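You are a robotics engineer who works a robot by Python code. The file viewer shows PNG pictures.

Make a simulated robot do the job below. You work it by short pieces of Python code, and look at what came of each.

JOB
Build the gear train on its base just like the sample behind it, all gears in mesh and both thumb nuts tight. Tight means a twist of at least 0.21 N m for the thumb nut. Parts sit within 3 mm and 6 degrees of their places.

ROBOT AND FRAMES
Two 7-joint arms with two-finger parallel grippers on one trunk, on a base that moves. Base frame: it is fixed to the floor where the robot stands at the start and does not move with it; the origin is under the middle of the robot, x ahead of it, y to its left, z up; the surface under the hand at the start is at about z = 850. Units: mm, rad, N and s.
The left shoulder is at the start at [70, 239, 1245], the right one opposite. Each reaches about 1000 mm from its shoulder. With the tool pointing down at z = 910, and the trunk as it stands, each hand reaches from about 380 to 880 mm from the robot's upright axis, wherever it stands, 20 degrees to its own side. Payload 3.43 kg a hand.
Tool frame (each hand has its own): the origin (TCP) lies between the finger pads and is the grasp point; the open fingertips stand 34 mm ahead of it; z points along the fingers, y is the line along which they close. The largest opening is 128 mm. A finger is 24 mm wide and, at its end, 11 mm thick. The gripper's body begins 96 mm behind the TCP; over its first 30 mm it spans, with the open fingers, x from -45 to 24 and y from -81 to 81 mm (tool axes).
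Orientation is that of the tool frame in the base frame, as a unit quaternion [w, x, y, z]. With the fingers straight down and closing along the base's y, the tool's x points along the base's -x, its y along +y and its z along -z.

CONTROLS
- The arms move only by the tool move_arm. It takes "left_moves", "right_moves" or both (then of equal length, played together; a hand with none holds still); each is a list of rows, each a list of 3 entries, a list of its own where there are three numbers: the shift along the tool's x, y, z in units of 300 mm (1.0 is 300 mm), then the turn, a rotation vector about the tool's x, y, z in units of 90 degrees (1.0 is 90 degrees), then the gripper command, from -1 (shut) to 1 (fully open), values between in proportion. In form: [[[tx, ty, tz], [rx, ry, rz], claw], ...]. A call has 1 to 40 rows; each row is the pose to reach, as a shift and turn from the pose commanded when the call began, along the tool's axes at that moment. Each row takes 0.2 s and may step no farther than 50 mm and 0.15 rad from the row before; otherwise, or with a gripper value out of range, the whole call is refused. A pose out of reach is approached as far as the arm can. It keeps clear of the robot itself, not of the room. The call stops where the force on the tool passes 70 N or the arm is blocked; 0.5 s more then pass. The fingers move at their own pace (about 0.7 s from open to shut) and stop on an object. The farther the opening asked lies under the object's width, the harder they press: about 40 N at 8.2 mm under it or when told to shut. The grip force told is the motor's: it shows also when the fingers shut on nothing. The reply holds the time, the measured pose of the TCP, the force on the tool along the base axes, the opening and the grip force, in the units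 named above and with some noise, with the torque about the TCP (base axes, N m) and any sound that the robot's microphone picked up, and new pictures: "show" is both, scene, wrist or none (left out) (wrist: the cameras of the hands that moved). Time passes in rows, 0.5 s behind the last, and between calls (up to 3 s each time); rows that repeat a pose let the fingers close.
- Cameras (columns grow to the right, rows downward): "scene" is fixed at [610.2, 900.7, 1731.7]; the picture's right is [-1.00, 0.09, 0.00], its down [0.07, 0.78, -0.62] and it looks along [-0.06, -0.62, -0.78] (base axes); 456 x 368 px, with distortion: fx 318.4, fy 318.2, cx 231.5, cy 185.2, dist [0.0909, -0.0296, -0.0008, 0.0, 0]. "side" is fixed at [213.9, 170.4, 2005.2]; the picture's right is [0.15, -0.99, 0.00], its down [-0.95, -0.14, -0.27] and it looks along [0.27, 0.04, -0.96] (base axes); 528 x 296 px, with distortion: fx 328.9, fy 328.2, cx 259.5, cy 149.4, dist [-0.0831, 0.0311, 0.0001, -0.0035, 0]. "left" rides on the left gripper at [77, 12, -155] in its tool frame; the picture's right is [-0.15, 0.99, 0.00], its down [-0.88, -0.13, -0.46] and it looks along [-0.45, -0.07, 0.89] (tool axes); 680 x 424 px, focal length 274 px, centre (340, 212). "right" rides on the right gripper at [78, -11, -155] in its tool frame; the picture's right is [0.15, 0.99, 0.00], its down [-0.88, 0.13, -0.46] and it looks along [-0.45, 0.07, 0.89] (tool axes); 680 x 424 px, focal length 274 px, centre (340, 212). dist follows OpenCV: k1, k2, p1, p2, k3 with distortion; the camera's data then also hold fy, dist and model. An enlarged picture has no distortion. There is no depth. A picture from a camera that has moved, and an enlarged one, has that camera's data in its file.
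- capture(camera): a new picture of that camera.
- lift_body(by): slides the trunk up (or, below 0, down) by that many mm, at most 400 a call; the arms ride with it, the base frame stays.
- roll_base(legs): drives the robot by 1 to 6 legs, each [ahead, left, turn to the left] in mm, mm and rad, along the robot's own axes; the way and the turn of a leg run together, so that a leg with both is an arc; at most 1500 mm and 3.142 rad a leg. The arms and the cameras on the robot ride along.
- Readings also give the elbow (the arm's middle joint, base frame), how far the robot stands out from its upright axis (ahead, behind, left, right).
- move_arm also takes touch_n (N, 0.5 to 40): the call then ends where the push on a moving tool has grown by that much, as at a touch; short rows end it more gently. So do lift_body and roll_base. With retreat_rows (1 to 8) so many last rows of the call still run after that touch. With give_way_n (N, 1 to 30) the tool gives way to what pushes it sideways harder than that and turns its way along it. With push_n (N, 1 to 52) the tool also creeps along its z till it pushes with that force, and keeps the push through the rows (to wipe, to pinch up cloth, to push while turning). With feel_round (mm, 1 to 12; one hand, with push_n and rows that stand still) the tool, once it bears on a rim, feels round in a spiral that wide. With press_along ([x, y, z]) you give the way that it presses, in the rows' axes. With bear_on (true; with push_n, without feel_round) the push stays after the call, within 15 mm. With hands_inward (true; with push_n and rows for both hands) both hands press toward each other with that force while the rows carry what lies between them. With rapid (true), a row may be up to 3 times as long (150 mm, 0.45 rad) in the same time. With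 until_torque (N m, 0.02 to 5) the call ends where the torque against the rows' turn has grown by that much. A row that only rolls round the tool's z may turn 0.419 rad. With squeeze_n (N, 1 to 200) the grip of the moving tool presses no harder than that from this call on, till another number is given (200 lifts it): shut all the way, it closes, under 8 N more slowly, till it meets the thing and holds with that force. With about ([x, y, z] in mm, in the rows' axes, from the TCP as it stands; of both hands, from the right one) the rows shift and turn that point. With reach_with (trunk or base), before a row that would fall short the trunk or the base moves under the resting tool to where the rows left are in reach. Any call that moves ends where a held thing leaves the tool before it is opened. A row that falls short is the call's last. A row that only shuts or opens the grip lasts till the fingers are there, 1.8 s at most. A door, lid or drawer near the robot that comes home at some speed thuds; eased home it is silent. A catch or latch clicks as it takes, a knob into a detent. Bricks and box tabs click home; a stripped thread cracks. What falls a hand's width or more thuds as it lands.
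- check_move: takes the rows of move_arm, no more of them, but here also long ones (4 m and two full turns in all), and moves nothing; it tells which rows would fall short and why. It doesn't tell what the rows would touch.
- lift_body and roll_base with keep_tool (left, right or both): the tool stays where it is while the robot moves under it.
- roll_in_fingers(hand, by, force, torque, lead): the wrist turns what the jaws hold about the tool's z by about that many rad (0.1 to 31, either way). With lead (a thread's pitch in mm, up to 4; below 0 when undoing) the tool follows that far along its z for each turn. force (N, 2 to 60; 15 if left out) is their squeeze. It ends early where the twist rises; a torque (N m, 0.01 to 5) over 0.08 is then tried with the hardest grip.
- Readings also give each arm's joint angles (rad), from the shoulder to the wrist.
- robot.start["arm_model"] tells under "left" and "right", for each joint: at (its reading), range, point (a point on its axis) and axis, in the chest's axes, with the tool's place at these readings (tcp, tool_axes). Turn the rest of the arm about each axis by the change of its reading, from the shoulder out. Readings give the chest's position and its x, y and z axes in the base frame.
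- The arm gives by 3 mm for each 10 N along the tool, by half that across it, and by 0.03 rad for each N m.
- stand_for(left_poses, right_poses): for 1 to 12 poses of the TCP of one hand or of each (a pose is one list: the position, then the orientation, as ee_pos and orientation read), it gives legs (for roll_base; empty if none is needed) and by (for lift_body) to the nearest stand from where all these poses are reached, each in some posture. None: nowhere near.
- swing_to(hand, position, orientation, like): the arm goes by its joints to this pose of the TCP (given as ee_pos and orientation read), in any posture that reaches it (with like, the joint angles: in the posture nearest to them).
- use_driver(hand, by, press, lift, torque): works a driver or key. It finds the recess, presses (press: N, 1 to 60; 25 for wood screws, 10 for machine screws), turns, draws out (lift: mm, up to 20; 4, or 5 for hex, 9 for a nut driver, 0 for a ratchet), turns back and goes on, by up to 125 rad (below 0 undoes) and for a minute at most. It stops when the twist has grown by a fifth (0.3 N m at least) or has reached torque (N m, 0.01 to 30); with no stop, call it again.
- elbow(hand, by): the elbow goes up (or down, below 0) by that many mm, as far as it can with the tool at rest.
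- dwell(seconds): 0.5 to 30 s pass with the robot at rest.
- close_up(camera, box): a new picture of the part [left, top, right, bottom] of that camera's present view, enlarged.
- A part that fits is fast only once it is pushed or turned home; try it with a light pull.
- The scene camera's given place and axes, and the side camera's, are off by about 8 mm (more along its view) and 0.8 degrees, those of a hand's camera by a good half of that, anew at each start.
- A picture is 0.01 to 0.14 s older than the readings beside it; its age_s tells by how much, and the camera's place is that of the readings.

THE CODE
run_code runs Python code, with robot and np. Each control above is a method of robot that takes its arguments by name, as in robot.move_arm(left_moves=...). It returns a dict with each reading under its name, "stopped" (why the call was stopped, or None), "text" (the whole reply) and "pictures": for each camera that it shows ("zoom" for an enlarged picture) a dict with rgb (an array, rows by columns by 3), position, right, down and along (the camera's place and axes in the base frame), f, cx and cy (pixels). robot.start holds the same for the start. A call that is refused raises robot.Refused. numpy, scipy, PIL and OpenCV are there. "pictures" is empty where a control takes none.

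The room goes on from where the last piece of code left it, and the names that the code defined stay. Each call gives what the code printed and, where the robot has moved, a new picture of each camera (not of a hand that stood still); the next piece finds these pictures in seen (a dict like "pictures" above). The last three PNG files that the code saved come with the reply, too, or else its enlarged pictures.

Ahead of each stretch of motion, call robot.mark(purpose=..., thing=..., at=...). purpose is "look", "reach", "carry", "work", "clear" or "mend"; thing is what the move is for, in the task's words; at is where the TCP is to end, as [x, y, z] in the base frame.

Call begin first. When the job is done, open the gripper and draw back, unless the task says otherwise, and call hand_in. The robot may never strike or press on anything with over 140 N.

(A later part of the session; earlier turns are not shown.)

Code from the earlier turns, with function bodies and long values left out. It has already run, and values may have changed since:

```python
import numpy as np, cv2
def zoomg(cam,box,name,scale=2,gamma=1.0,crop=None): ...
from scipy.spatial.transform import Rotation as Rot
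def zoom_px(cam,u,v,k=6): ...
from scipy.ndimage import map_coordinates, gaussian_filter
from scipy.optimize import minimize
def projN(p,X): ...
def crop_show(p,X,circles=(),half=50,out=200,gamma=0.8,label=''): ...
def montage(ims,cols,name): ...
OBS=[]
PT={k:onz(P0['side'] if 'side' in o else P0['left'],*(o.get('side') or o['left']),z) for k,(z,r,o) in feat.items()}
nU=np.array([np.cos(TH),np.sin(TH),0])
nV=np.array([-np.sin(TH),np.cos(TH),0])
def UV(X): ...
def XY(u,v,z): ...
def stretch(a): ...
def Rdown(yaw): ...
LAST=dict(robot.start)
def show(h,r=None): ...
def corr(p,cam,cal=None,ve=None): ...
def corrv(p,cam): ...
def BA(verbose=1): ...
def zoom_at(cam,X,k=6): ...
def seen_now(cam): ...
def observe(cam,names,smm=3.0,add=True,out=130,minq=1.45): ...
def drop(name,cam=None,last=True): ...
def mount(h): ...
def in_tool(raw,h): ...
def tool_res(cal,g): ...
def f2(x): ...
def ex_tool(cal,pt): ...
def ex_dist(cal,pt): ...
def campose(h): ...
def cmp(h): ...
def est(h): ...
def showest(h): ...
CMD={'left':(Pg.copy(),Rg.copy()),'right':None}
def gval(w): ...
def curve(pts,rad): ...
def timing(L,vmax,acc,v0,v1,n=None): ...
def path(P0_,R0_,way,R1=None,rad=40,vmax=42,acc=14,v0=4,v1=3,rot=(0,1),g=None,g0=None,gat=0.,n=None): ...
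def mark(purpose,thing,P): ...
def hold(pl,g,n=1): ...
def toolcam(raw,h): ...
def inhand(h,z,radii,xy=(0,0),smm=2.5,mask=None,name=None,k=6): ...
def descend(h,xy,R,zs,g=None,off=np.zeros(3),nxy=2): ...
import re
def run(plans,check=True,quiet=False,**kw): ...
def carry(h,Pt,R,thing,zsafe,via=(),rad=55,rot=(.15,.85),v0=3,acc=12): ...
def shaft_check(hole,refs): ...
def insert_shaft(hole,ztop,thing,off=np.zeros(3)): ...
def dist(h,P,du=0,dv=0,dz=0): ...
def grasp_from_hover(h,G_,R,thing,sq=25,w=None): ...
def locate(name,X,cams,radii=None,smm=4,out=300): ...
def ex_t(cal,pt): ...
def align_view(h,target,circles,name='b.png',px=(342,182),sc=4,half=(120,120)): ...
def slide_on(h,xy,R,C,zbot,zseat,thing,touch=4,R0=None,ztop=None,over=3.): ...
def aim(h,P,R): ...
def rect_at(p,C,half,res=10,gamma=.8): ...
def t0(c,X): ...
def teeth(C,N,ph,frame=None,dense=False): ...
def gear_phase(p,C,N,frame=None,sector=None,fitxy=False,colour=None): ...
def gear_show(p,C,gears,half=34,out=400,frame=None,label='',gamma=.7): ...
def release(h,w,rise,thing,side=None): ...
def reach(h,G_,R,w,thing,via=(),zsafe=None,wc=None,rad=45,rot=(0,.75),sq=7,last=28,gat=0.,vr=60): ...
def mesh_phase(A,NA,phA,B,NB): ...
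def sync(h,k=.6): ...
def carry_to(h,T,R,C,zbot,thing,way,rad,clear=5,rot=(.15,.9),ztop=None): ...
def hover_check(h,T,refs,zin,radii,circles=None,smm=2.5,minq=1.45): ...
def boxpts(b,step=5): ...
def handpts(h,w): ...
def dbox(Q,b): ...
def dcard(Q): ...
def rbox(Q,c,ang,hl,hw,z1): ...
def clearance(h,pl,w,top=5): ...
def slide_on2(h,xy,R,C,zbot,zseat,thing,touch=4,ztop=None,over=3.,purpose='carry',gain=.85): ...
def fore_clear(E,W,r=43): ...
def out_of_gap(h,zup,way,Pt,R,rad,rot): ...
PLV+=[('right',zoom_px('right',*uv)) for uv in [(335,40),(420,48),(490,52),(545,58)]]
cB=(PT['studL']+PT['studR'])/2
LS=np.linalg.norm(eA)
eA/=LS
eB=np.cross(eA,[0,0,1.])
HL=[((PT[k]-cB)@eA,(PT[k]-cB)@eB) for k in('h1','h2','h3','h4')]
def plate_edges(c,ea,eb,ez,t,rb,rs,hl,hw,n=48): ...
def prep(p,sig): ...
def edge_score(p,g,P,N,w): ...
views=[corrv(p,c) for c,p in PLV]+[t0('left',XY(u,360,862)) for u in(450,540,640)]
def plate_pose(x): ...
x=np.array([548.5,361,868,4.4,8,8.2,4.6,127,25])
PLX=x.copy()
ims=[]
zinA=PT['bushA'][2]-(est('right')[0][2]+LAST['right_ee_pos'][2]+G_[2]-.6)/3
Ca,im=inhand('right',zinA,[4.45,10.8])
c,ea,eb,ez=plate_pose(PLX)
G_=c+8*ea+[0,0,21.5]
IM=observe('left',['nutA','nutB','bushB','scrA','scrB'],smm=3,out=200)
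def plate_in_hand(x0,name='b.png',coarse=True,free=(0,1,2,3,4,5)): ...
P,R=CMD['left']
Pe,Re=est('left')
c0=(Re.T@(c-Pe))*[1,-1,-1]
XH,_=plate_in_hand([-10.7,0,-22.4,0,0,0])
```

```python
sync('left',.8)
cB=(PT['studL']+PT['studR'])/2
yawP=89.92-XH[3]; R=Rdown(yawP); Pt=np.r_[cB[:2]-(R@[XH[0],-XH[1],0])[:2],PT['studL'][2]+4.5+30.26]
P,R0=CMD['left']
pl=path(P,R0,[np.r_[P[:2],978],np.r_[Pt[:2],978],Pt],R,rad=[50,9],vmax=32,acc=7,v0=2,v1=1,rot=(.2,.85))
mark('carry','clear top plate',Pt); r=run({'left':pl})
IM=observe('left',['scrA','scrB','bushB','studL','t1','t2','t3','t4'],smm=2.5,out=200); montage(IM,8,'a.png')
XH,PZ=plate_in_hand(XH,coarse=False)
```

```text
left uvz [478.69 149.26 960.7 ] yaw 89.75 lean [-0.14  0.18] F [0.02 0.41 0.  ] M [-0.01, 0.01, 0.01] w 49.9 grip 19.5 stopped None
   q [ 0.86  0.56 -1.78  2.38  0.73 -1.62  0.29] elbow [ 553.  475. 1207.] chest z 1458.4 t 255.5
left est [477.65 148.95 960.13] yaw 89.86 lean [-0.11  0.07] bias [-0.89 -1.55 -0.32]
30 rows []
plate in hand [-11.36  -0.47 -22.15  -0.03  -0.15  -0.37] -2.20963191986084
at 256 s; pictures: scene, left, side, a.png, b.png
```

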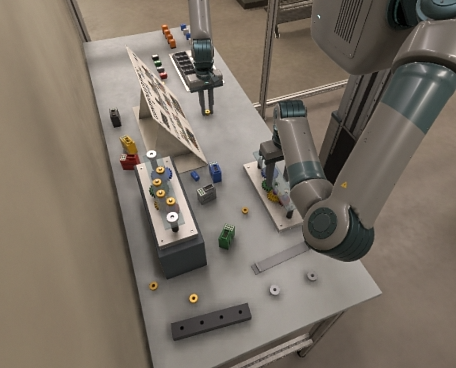

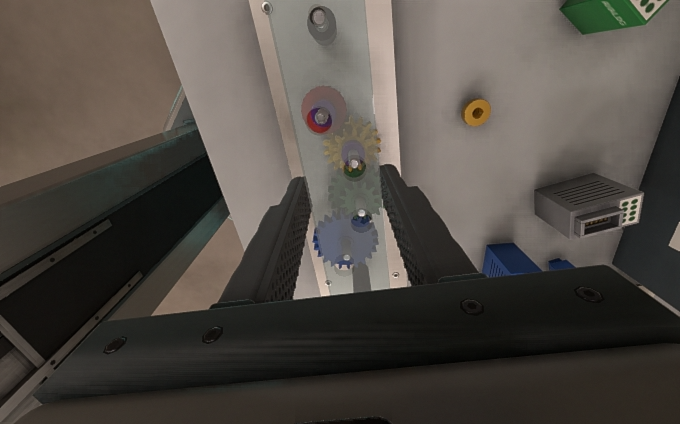

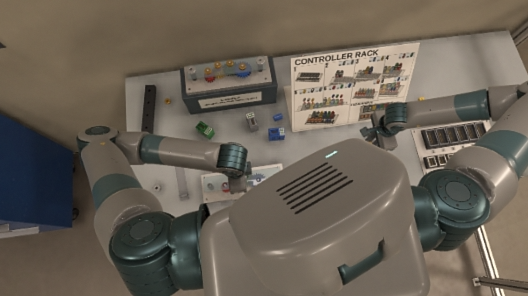

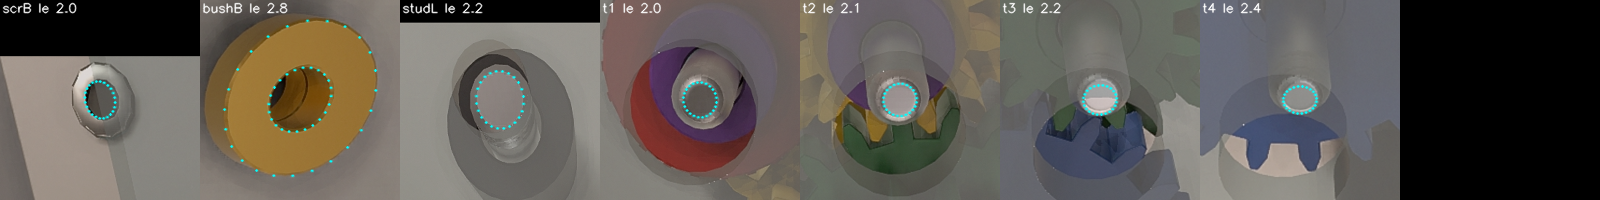

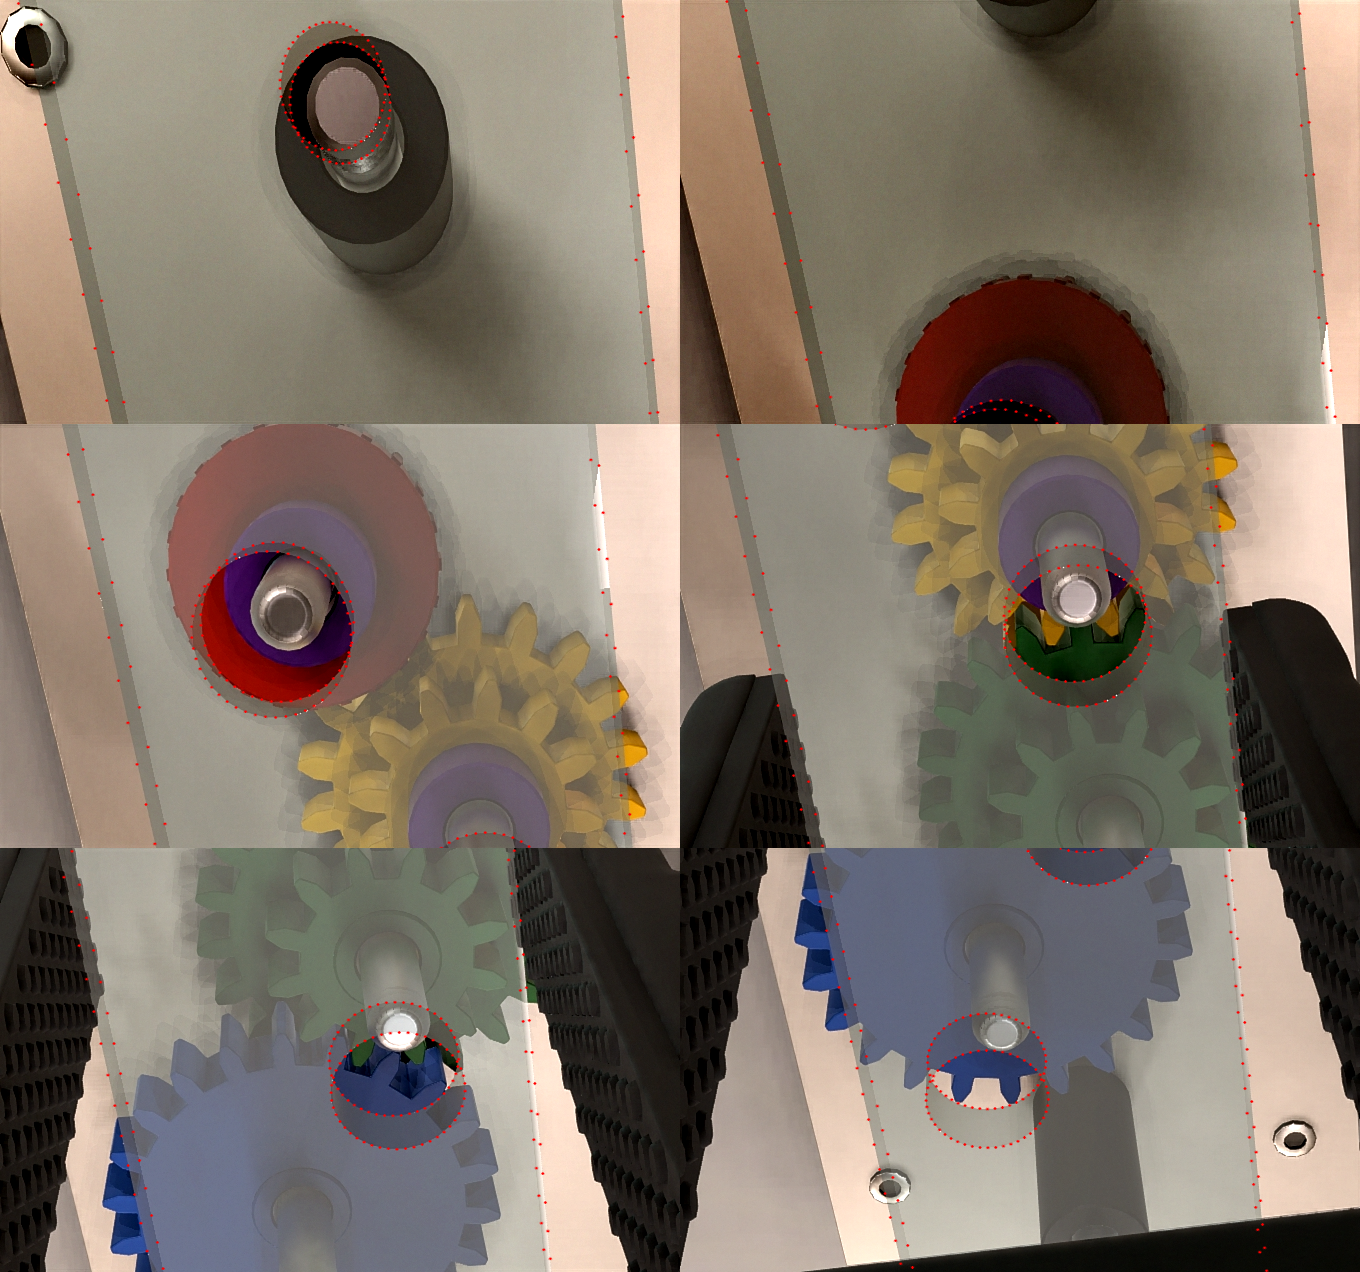

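```python
def soften():
    for j,(k,c,p,px,s) in enumerate(OBS):
        if re.fullmatch(r't\d',k): OBS[j]=(k,c,p,px,max(s,.4*p['f']/np.linalg.norm(PT[k]-p['position'])))
IM=observe('left',['scrC','scrD'],smm=2,out=200); soften(); BA(0); showest('left')
def plate_err(PZ):
    Pe,Re=est('left'); F=np.array([1,-1,-1.]); c,ea,eb,ez=PZ; out=[]
    for s,k in((1,'studL'),(-1,'studR')):
        Xh=Pe+Re@((c+s*LS/2*ea-8*ez)*F); out.append(UV(PT[k]-Xh)); print(k,'stud - hole (u,v,z)',out[-1])
    d=(out[0]+out[1])/2; dy=-np.degrees((out[0][0]-out[1][0])/LS); print('shift',d,'yaw',dy); return d,dy,out
d,dy,out=plate_err(PZ)
Pe,Re=est('left'); Xr=Pe+Re@((PZ[0]-LS/2*PZ[1])*[1,-1,-1])
for c_ in('scene','side'):
    p=corr(zoom_at(c_,PT['studR']),c_); IM.append(crop_show(p,PT['studR'],[(Xr,4.5),(PT['studR'],3)],half=40,out=200))
montage(IM,4,'a.png')
```

```text
left est [477.87 149.79 960.86] yaw 89.80 lean [-0.04 -0.03] bias [-0.67 -0.72  0.41]
studL stud - hole (u,v,z) [ 0.32  0.66 -5.52]
studR stud - hole (u,v,z) [ 0.98  0.7  -5.05]
shift [ 0.65  0.68 -5.28] yaw 0.1677207564983454
at 256 s; pictures: a.png
```

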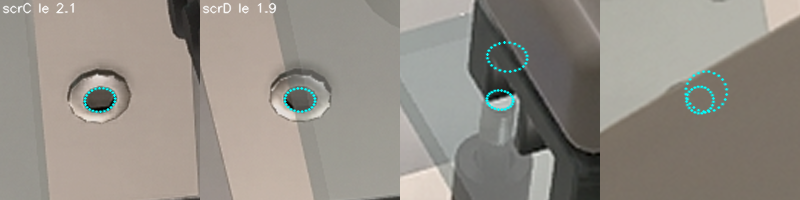

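```python
def plate_step(d,dy,dz,purpose='carry',n=3,**kw):
    P,R=CMD['left']; R1=Rot.from_euler('z',dy,degrees=True).as_matrix()@R
    pl=[(P+XY(d[0],d[1],dz*f),R1,None) for f in np.linspace(0,1,n+1)[1:]]
    mark(purpose,'clear top plate',pl[-1][0]); return run({'left':pl},**kw)
r=plate_step(d*.9,dy,-3.9)
IM=observe('left',['scrB','scrC','scrD','bushB','studL','t1','t2','t3','t4'],smm=2.5,out=160); montage(IM,9,'a.png'); soften(); BA(0); showest('left')
d,dy,out=plate_err(PZ)
zq=zoomg('left',[265,0,378,70],'b.png',1.5,.5)
```

```text
left uvz [480.4  149.38 957.2 ] yaw 89.75 lean [-0.14  0.18] F [-0.25 -0.13 -0.8 ] M [0.02, 0.01, -0.03] w 49.9 grip 20.2 stopped None
   q [ 0.86  0.56 -1.78  2.37  0.73 -1.61  0.28] elbow [ 549.  480. 1204.] chest z 1458.4 t 256.5
left est [478.97 149.27 956.5 ] yaw 89.86 lean [-0.04  0.08] bias [-0.15 -1.84 -0.05]
3 rows []
left est [478.7  150.31 956.89] yaw 89.83 lean [-0.03 -0.  ] bias [-0.42 -0.8   0.34]
studL stud - hole (u,v,z) [-0.48  0.1  -1.66]
studR stud - hole (u,v,z) [ 0.1   0.15 -1.11]
shift [-0.19  0.12 -1.38] yaw 0.1484941753742347
at 256 s; pictures: scene, left, side, a.png, b.png
```

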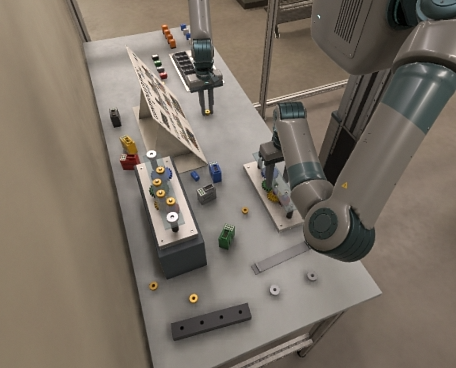

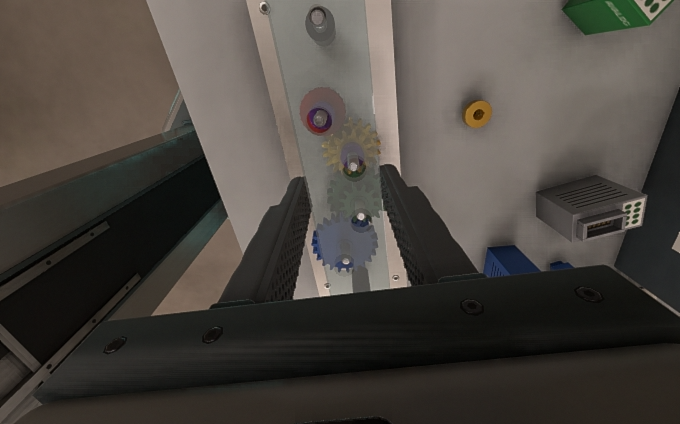

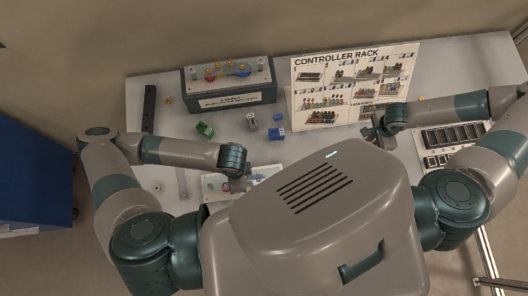

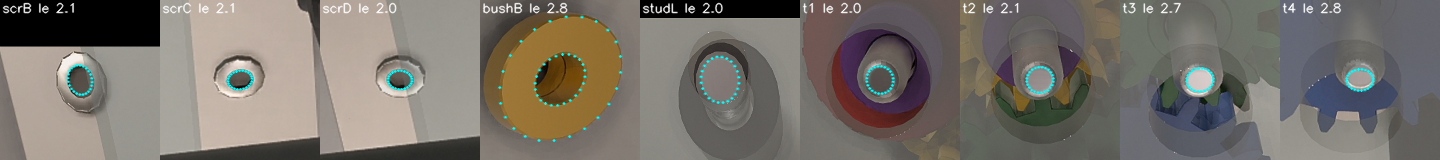

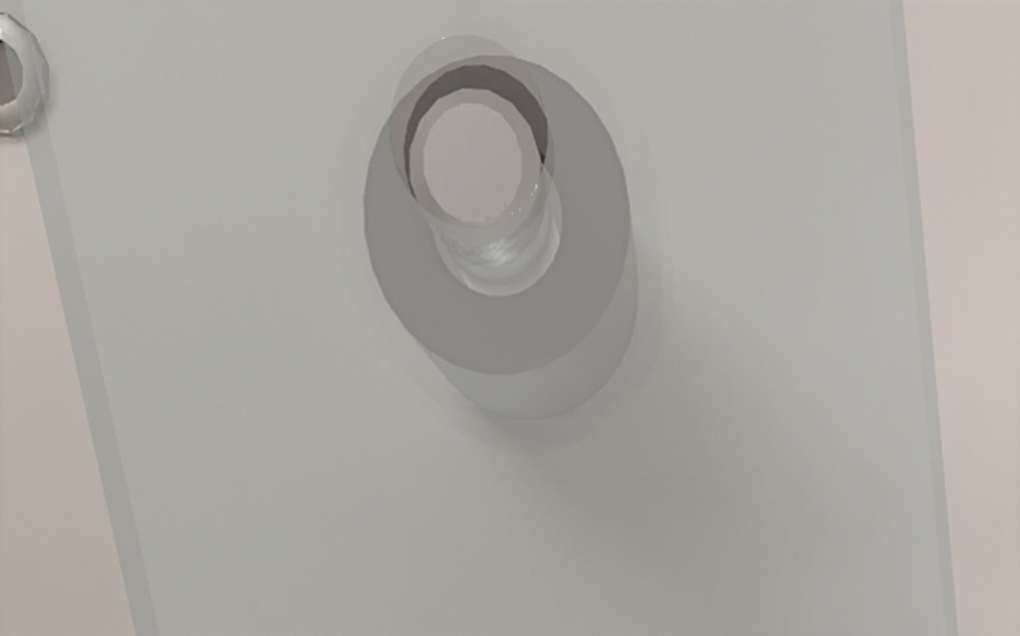

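```python
r=plate_step(d*.9,dy,-5.0,n=5,touch_n=3)
IM=observe('left',['scrB','scrC','scrD','bushB','studL'],smm=2.5,out=160); montage(IM,9,'a.png'); BA(0); showest('left')
XH2,PZ2=plate_in_hand(XH,coarse=False)
d,dy,out=plate_err(PZ2)
```

```text
left uvz [479.46 151.12 952.7 ] yaw 90.39 lean [-0.07  0.09] F [-0.83 -0.69 -2.7 ] M [-0.02, 0.05, 0.02] w 49.9 grip 20.3 stopped None
   q [ 0.85  0.57 -1.79  2.35  0.72 -1.61  0.28] elbow [ 547.  480. 1204.] chest z 1458.4 t 258.3
left est [478.77 150.11 950.98] yaw 90.30 lean [-0.24  0.2 ] bias [-0.18 -1.12 -0.57]
5 rows []
left est [478.76 150.93 951.99] yaw 90.28 lean [-0.15  0.09] bias [-0.19 -0.29  0.44]
plate in hand [-11.2   -0.35 -22.36  -0.06  -0.07  -0.7 ] -2.211233377456665
studL stud - hole (u,v,z) [ 0.31 -0.76  3.31]
studR stud - hole (u,v,z) [-0.7  -0.69  3.93]
shift [-0.19 -0.73  3.62] yaw -0.26043182484481
at 258 s; pictures: scene, left, side, a.png, b.png
```

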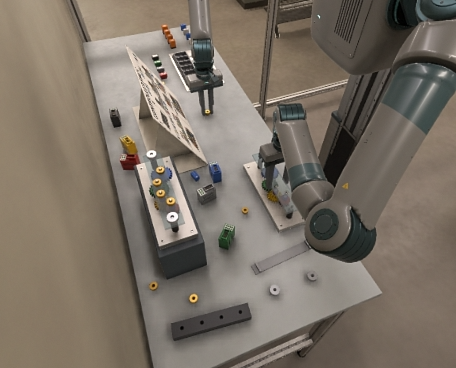

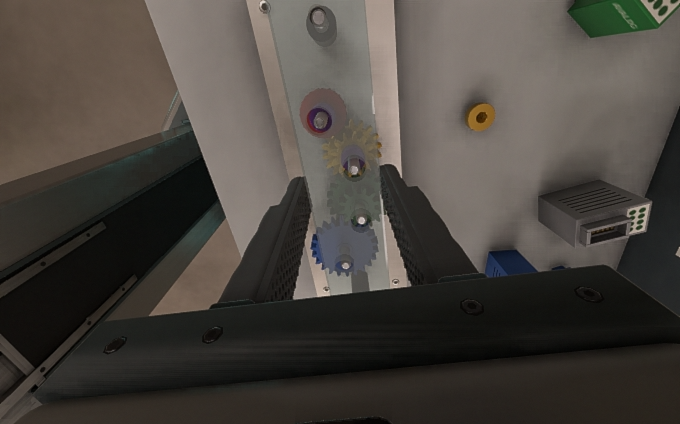

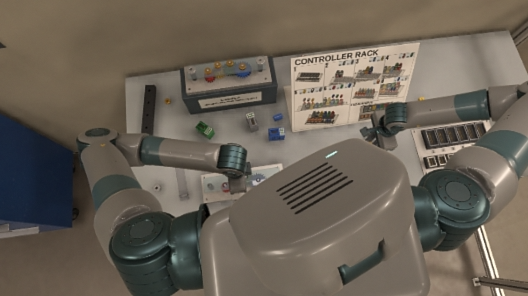

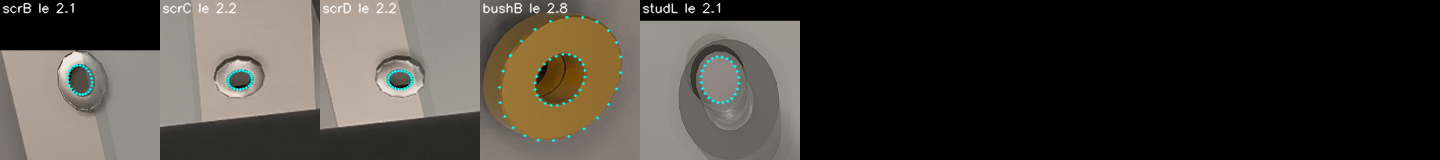

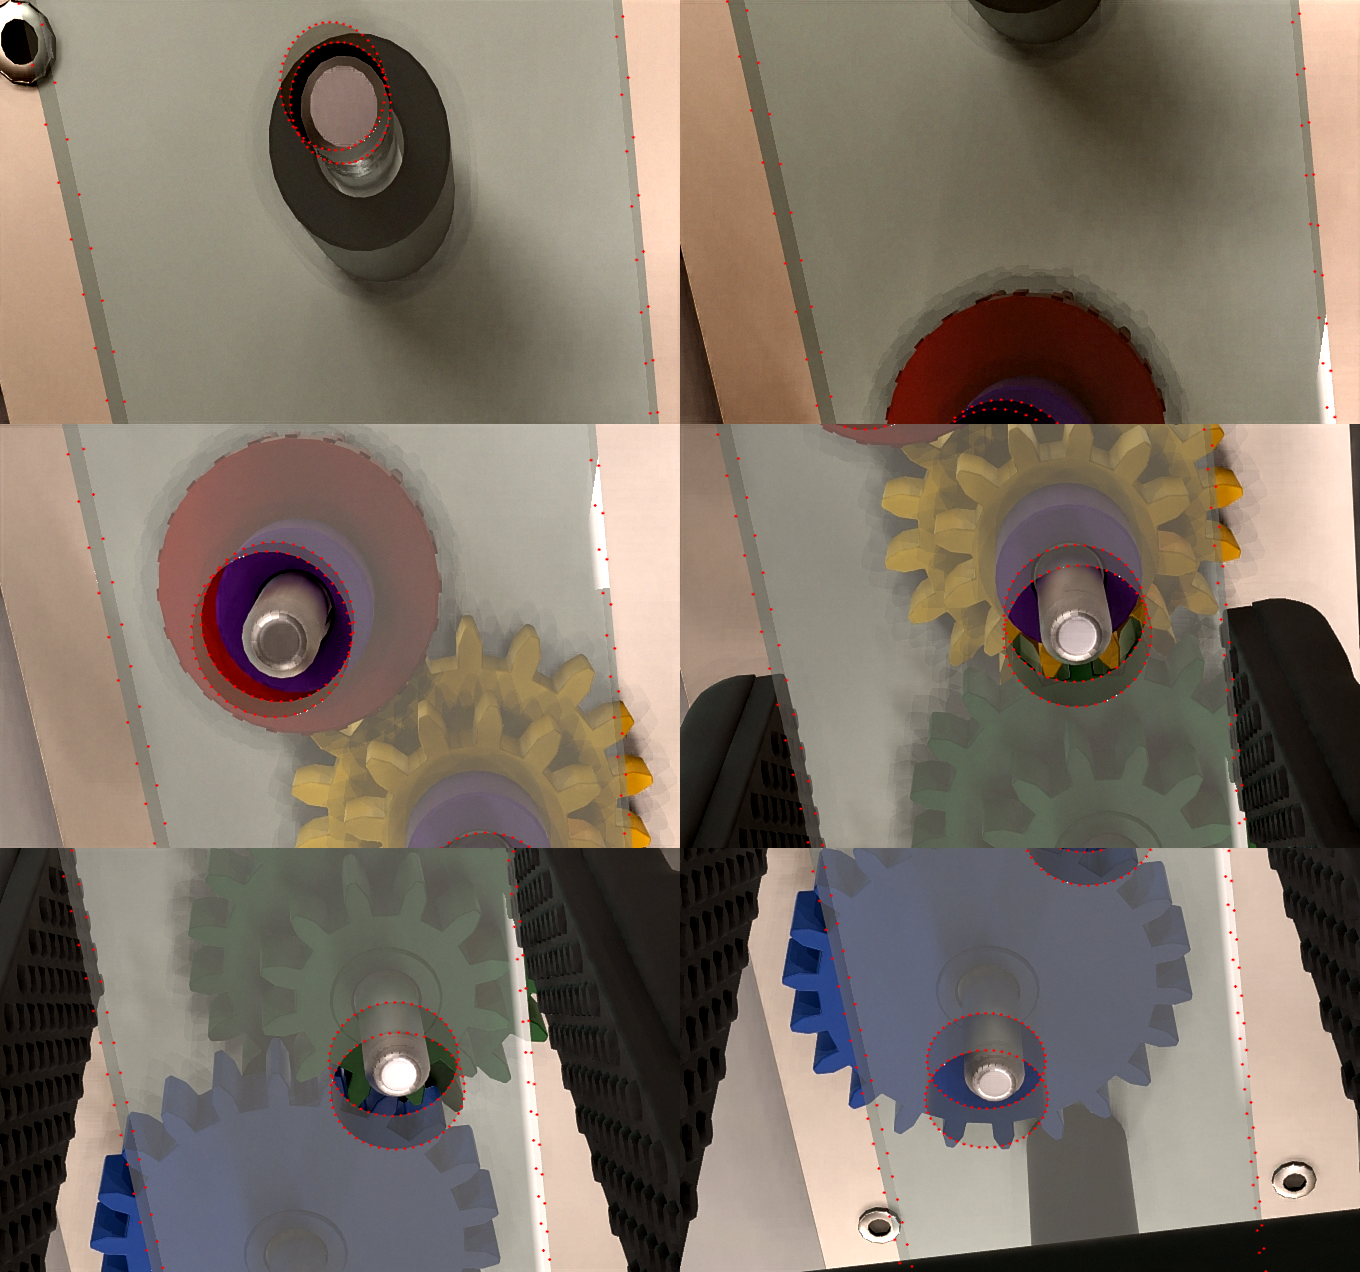

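```python
P,R=CMD['left']; R1=Rot.from_euler('z',-.1,degrees=True).as_matrix()@R
pl=[(P+XY(-.1,-.4,-z),R1,None) for z in(2,5,8.5,11.5,13.5,15,16.2,17.4,18.6,19.6)]
mark('carry','clear top plate',P+[0,0,-15.2]); r=run({'left':pl},touch_n=5)
IM=observe('left',['scrB','scrC','scrD','bushB','studL'],smm=2.5,out=160); montage(IM,9,'a.png'); BA(0); showest('left')
XH2,PZ2=plate_in_hand(XH2,coarse=False)
d,dy,out=plate_err(PZ2); print('tube top',PT['studL'][2]-(PT['h2'][2]+37))
```

```text
left uvz [478.   151.14 937.5 ] yaw 90.07 lean [0. 0.] F [ 1.14 -0.03 -0.9 ] M [0.01, -0.01, -0.05] w 49.9 grip 20.5 stopped stopped in row 10 (left hand): the force on the tool changed by as much as was asked; the commanded pose now lies on the row's line, as far along as the tool got
   q [ 0.83  0.57 -1.8   2.32  0.69 -1.58  0.26] elbow [ 542.  488. 1198.] chest z 1458.3 t 260.7
left est [477.55 150.2  938.1 ] yaw 90.15 lean [-0.03 -0.14] bias [-1.31 -0.63  0.3 ]
10 rows []
left est [477.05 150.47 939.59] yaw 89.78 lean [-0.19 -0.26] bias [-1.8  -0.35  1.79]
plate in hand [-11.27  -0.38 -22.5   -0.1   -0.13  -0.18] -2.1380093097686768
studL stud - hole (u,v,z) [ 1.11 -0.06 16.17]
studR stud - hole (u,v,z) [ 2.27  0.03 15.66]
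shift [ 1.69 -0.02 15.92] yaw 0.29885873107459526
tube top 18.74080343869514
at 261 s; pictures: scene, left, side, a.png, b.png
```

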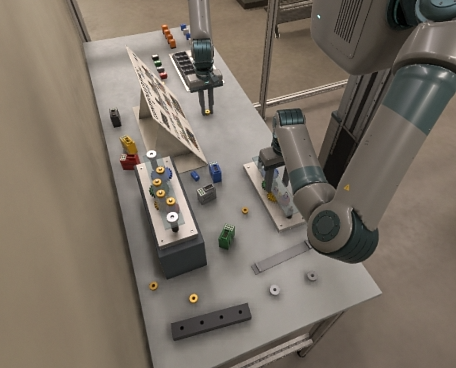

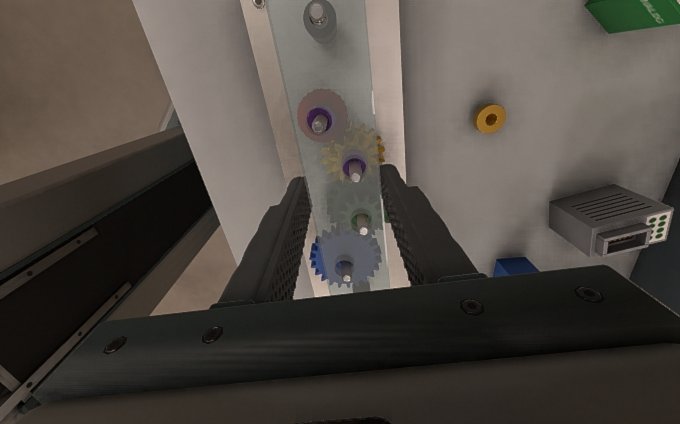

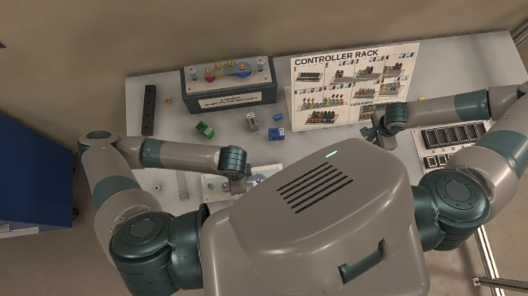

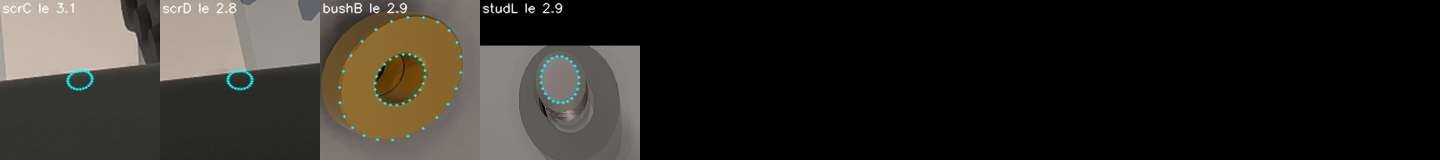

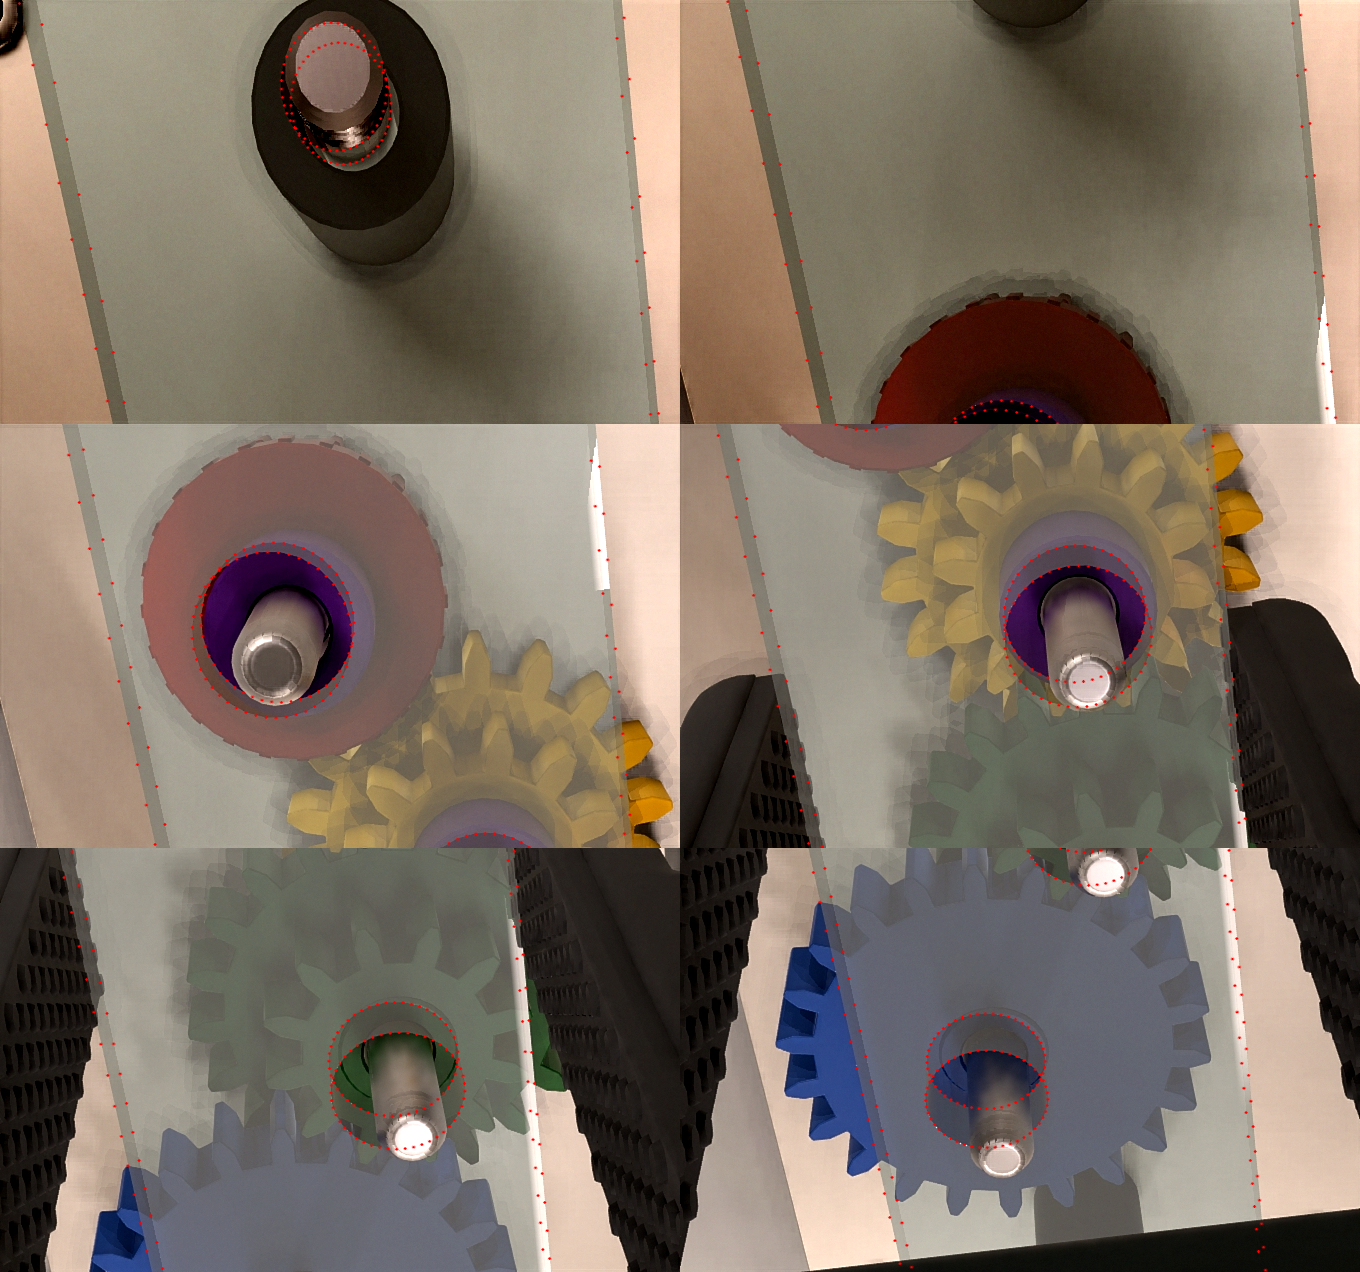

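```python
drop('scrC','left');drop('scrD','left'); BA(0); showest('left'); d,dy,out=plate_err(PZ2)
sync('left',.6)
release('left',62,34,'clear top plate')
G_=PT['bushB']+[0,0,28]
r=reach('left',G_,Rdown(90),34,'brass bush',zsafe=968,wc=18.5,sq=7.5,last=28,gat=.25)
IM=observe('left',['studL','scrA','scrB'],smm=2.5,out=200); BA(0); showest('left')
zin=PT['bushB'][2]-(2*est('left')[0][2]+LAST['left_ee_pos'][2])/3
Cb,im=inhand('left',zin,[4.45,10.8]); print(Cb); montage(IM+[cv2.resize(im,(200,200))],5,'a.png')
zq=zoomg('left',[60,170,220,290],'b.png',1.8,.6)
```

```text
left est [478.11 150.77 937.05] yaw 90.17 lean [-0.11 -0.12] bias [-0.74 -0.06 -0.75]
studL stud - hole (u,v,z) [ 0.69 -0.4  18.75]
studR stud - hole (u,v,z) [ 0.27 -0.34 18.8 ]
shift [ 0.48 -0.37 18.77] yaw -0.10569007175773336
5 rows []
left uvz [596.25 174.32 890.4 ] yaw 89.91 lean [-0.11  0.34] F [-0.55  0.27  0.1 ] M [0.0, -0.04, -0.04] w 20.9 grip 5.4 stopped None
   q [ 0.91  0.61 -1.73  2.    0.83 -1.35 -0.04] elbow [ 556.  497. 1226.] chest z 1457.8 t 265.7
left est [596.98 174.32 890.79] yaw 89.90 lean [0.02 0.3 ] bias [ 0.23  0.39 -1.77]
11 rows []
left est [596.11 173.86 891.57] yaw 89.88 lean [-0.02  0.2 ] bias [-0.64 -0.07 -0.99]
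[  0.1   -0.63 -26.69]
at 266 s; pictures: scene, left, side, a.png, b.png
```

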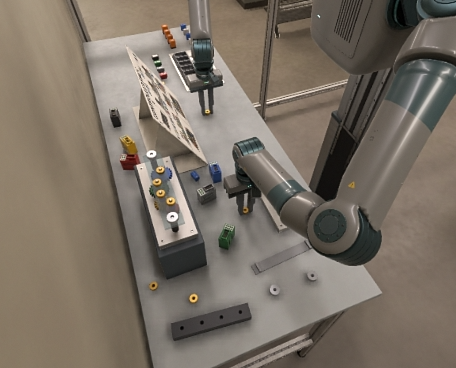

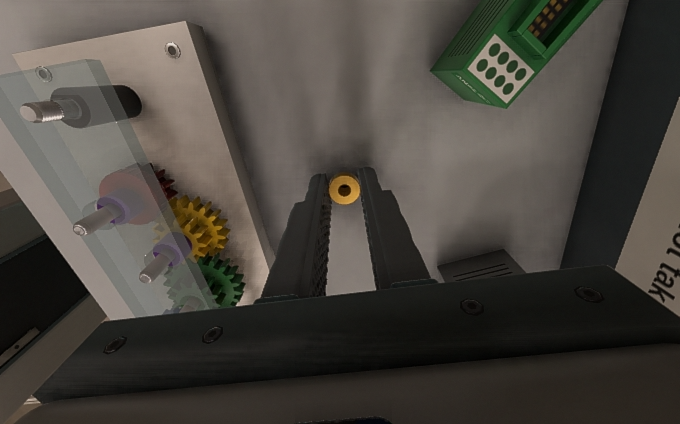

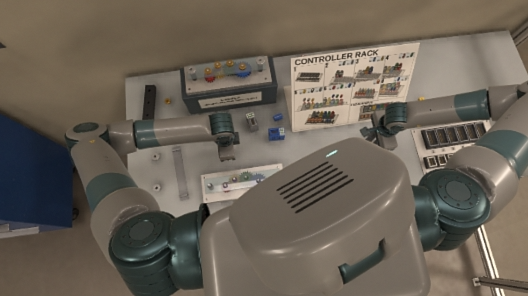

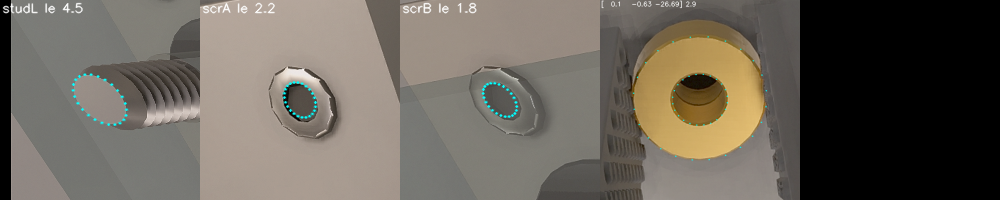

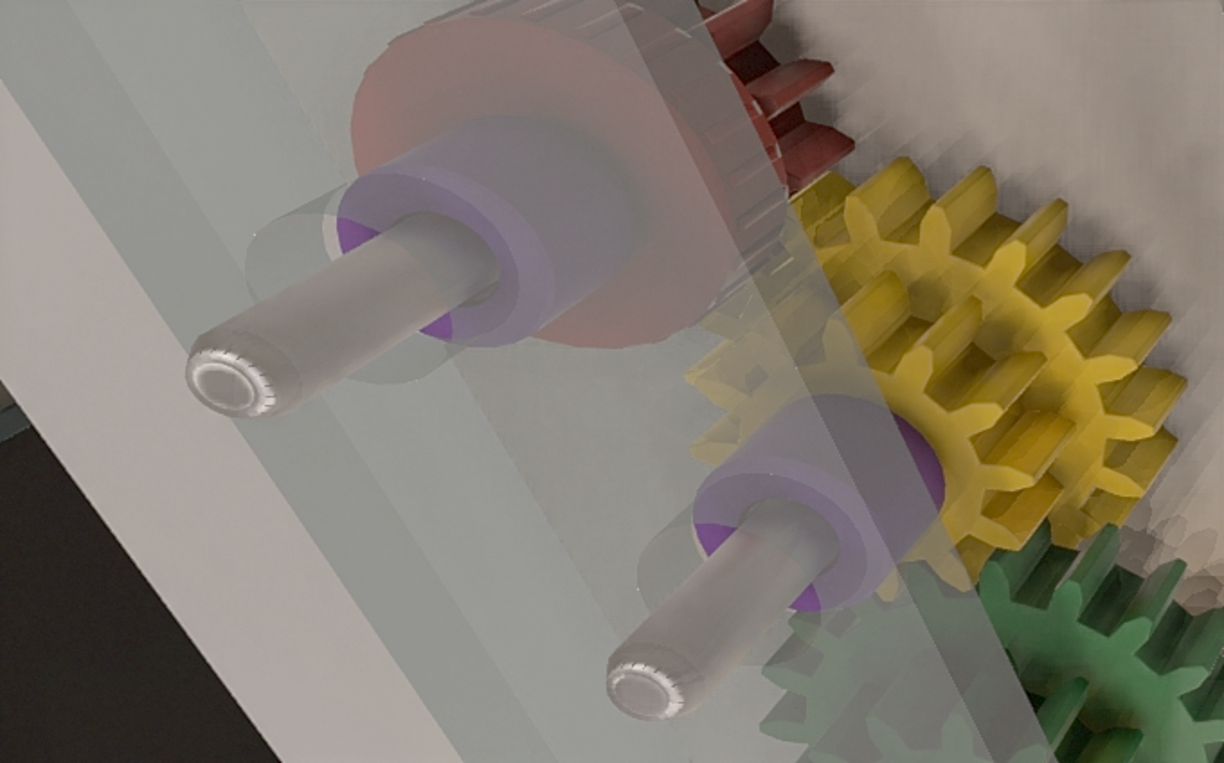

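```python
import inspect
for k,v in PT.items(): print(k,UV(v).round(2))
for h in ['left','right']: show(h); showest(h)
```

```text
h1 [470.2  198.38 869.48]
h2 [487.82 165.29 869.48]
h3 [487.81 125.3  869.49]
h4 [469.86  86.8  869.45]
purpA [ 480.56 -330.69  861.05]
purpB [732.76 340.77 861.09]
purpC [424.33 439.   861.05]
bushA [ 555.37 -331.67  864.55]
bushB [596.77 173.94 864.5 ]
bushC [834.09 382.4  864.51]
tubeA [ 397.98 -331.22  886.29]
nutA [507.06 442.08 864.15]
nutB [622.5  440.49 864.18]
red [605.79 234.76 872.51]
studL [479.08 250.61 925.18]
studR [478.91  27.5  925.19]
sh1 [882.79 444.4  926.84]
sh2 [833.19 450.52 927.02]
sh3 [783.6  456.5  927.09]
sh4 [733.99 462.57 927.05]
tubeB [901.65 -85.25 886.27]
yellow [487.26 -82.95 873.05]
blue [ 483.07 -217.43  873.05]
green [ 566.48 -402.57  873.06]
sB1 [ 820.2   198.13 1062.1 ]
sB2 [ 837.84  164.99 1062.1 ]
sB3 [ 837.55  124.72 1062.08]
sB4 [ 819.54   86.29 1062.08]
sNutR [ 828.86   27.   1069.02]
purpD [ 907.68 -323.43  861.06]
bushD [925.3  309.72 864.48]
purpA2 [ 542.43 -273.    861.59]
t1 [470.15 198.38 926.91]
t2 [487.72 165.23 927.01]
t3 [488.03 126.28 927.22]
t4 [470.99  87.45 926.85]
scrA [517.14 270.54 870.45]
scrB [440.99 270.72 870.42]
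scrC [516.86  14.32 870.4 ]
scrD [440.79  14.2  870.33]
left uvz [596.25 174.32 890.4 ] yaw 89.91 lean [-0.11  0.34] F [-0.55  0.27  0.1 ] M [0.0, -0.04, -0.04] w 20.9 grip 5.4 stopped None
   q [ 0.91  0.61 -1.73  2.    0.83 -1.35 -0.04] elbow [ 556.  497. 1226.] chest z 1457.8 t 265.7
left est [596.11 173.86 891.57] yaw 89.88 lean [-0.02  0.2 ] bias [-0.64 -0.07 -0.99]
right uvz [ 552.51 -332.61  889.  ] yaw 89.57 lean [-0.32  0.05] F [ 0.62  0.34 -0.2 ] M [0.01, -0.02, -0.02] w 21.4 grip 8.6 stopped None
   q [ 1.16  1.09 -2.15  2.06 -2.32  0.9  -0.27] elbow [ 462. -570. 1355.] chest z 1457.8 t 265.7
right est [ 552.85 -332.76  888.99] yaw 89.63 lean [-0.34  0.04] bias [-2.45 -0.82 -3.13]
at 266 s; pictures: none, as the robot has not moved
```

```python
ims=[]
for c in ['scene','side','left','right']:
    p=seen_now(c)
    ims.append(cv2.resize(p['rgb'],(680,int(680*p['rgb'].shape[0]/p['rgb'].shape[1]))))
H=max(i.shape[0] for i in ims)
ims=[np.vstack([i,np.zeros((H-i.shape[0],680,3),np.uint8)]) for i in ims]
montage(ims,2,'a.png')
```

```text
at 266 s; pictures: a.png
```

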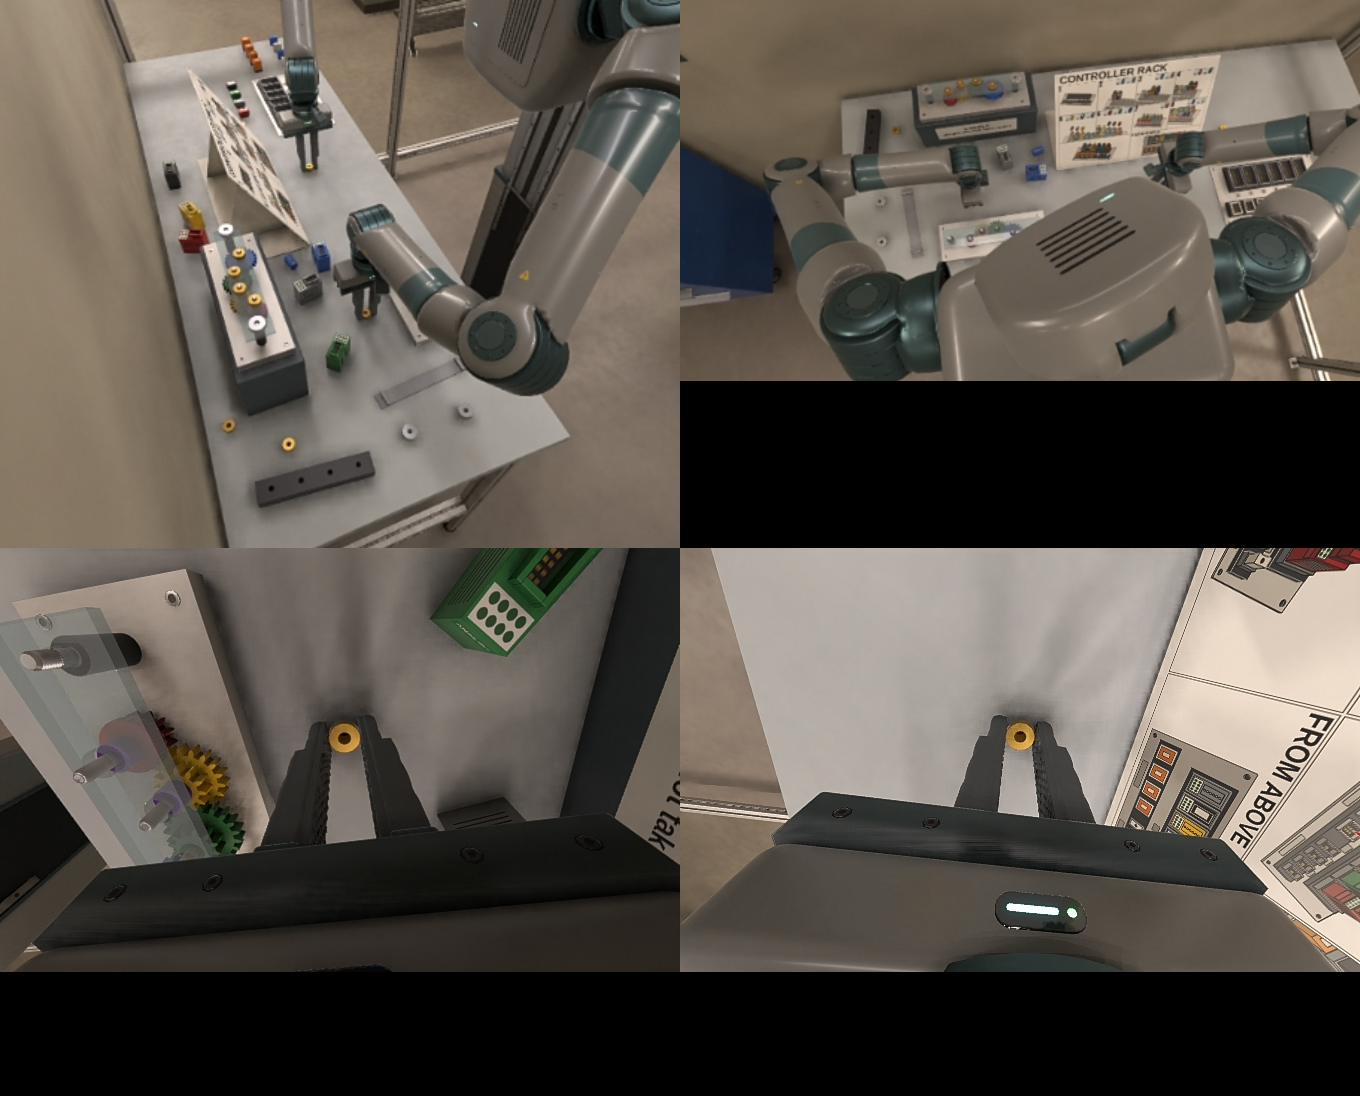

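```python
HB=15.2
R90=Rdown(90)
zbot=zin-HB
sync('left',.5)
r=carry_to('left',PT['t1'],R90,Cb,zbot,'brass bush for shaft 1',lambda P,Pt:[np.r_[P[:2],984],np.r_[Pt[:2],986]],[55,10],clear=5)
Cb2=hover_check('left',PT['t1'],['scrA','scrB','studL','t1','t2'],zin,[4.45,10.8],[(HB,7.8)])
```

```text
left uvz [470.94 198.85 975.1 ] yaw 89.91 lean [-0.04  0.25] F [-0.07  0.12 -0.6 ] M [0.02, -0.01, -0.01] w 20.9 grip 5.5 stopped None
   q [ 0.87  0.7  -1.79  2.46  0.71 -1.6   0.24] elbow [ 529.  532. 1226.] chest z 1457.9 t 268.0
left est [469.63 198.24 974.77] yaw 89.93 lean [-0.05  0.18] bias [ 0.11 -0.05  0.97]
9 rows []
left est [470.22 199.17 974.15] yaw 89.92 lean [-0.02  0.18] bias [0.69 0.88 0.35]
in hand [  0.05  -0.58 -26.69]
target in tool [ -0.93   0.04 -47.24]
at 268 s; pictures: scene, left, side, a.png, b.png
```

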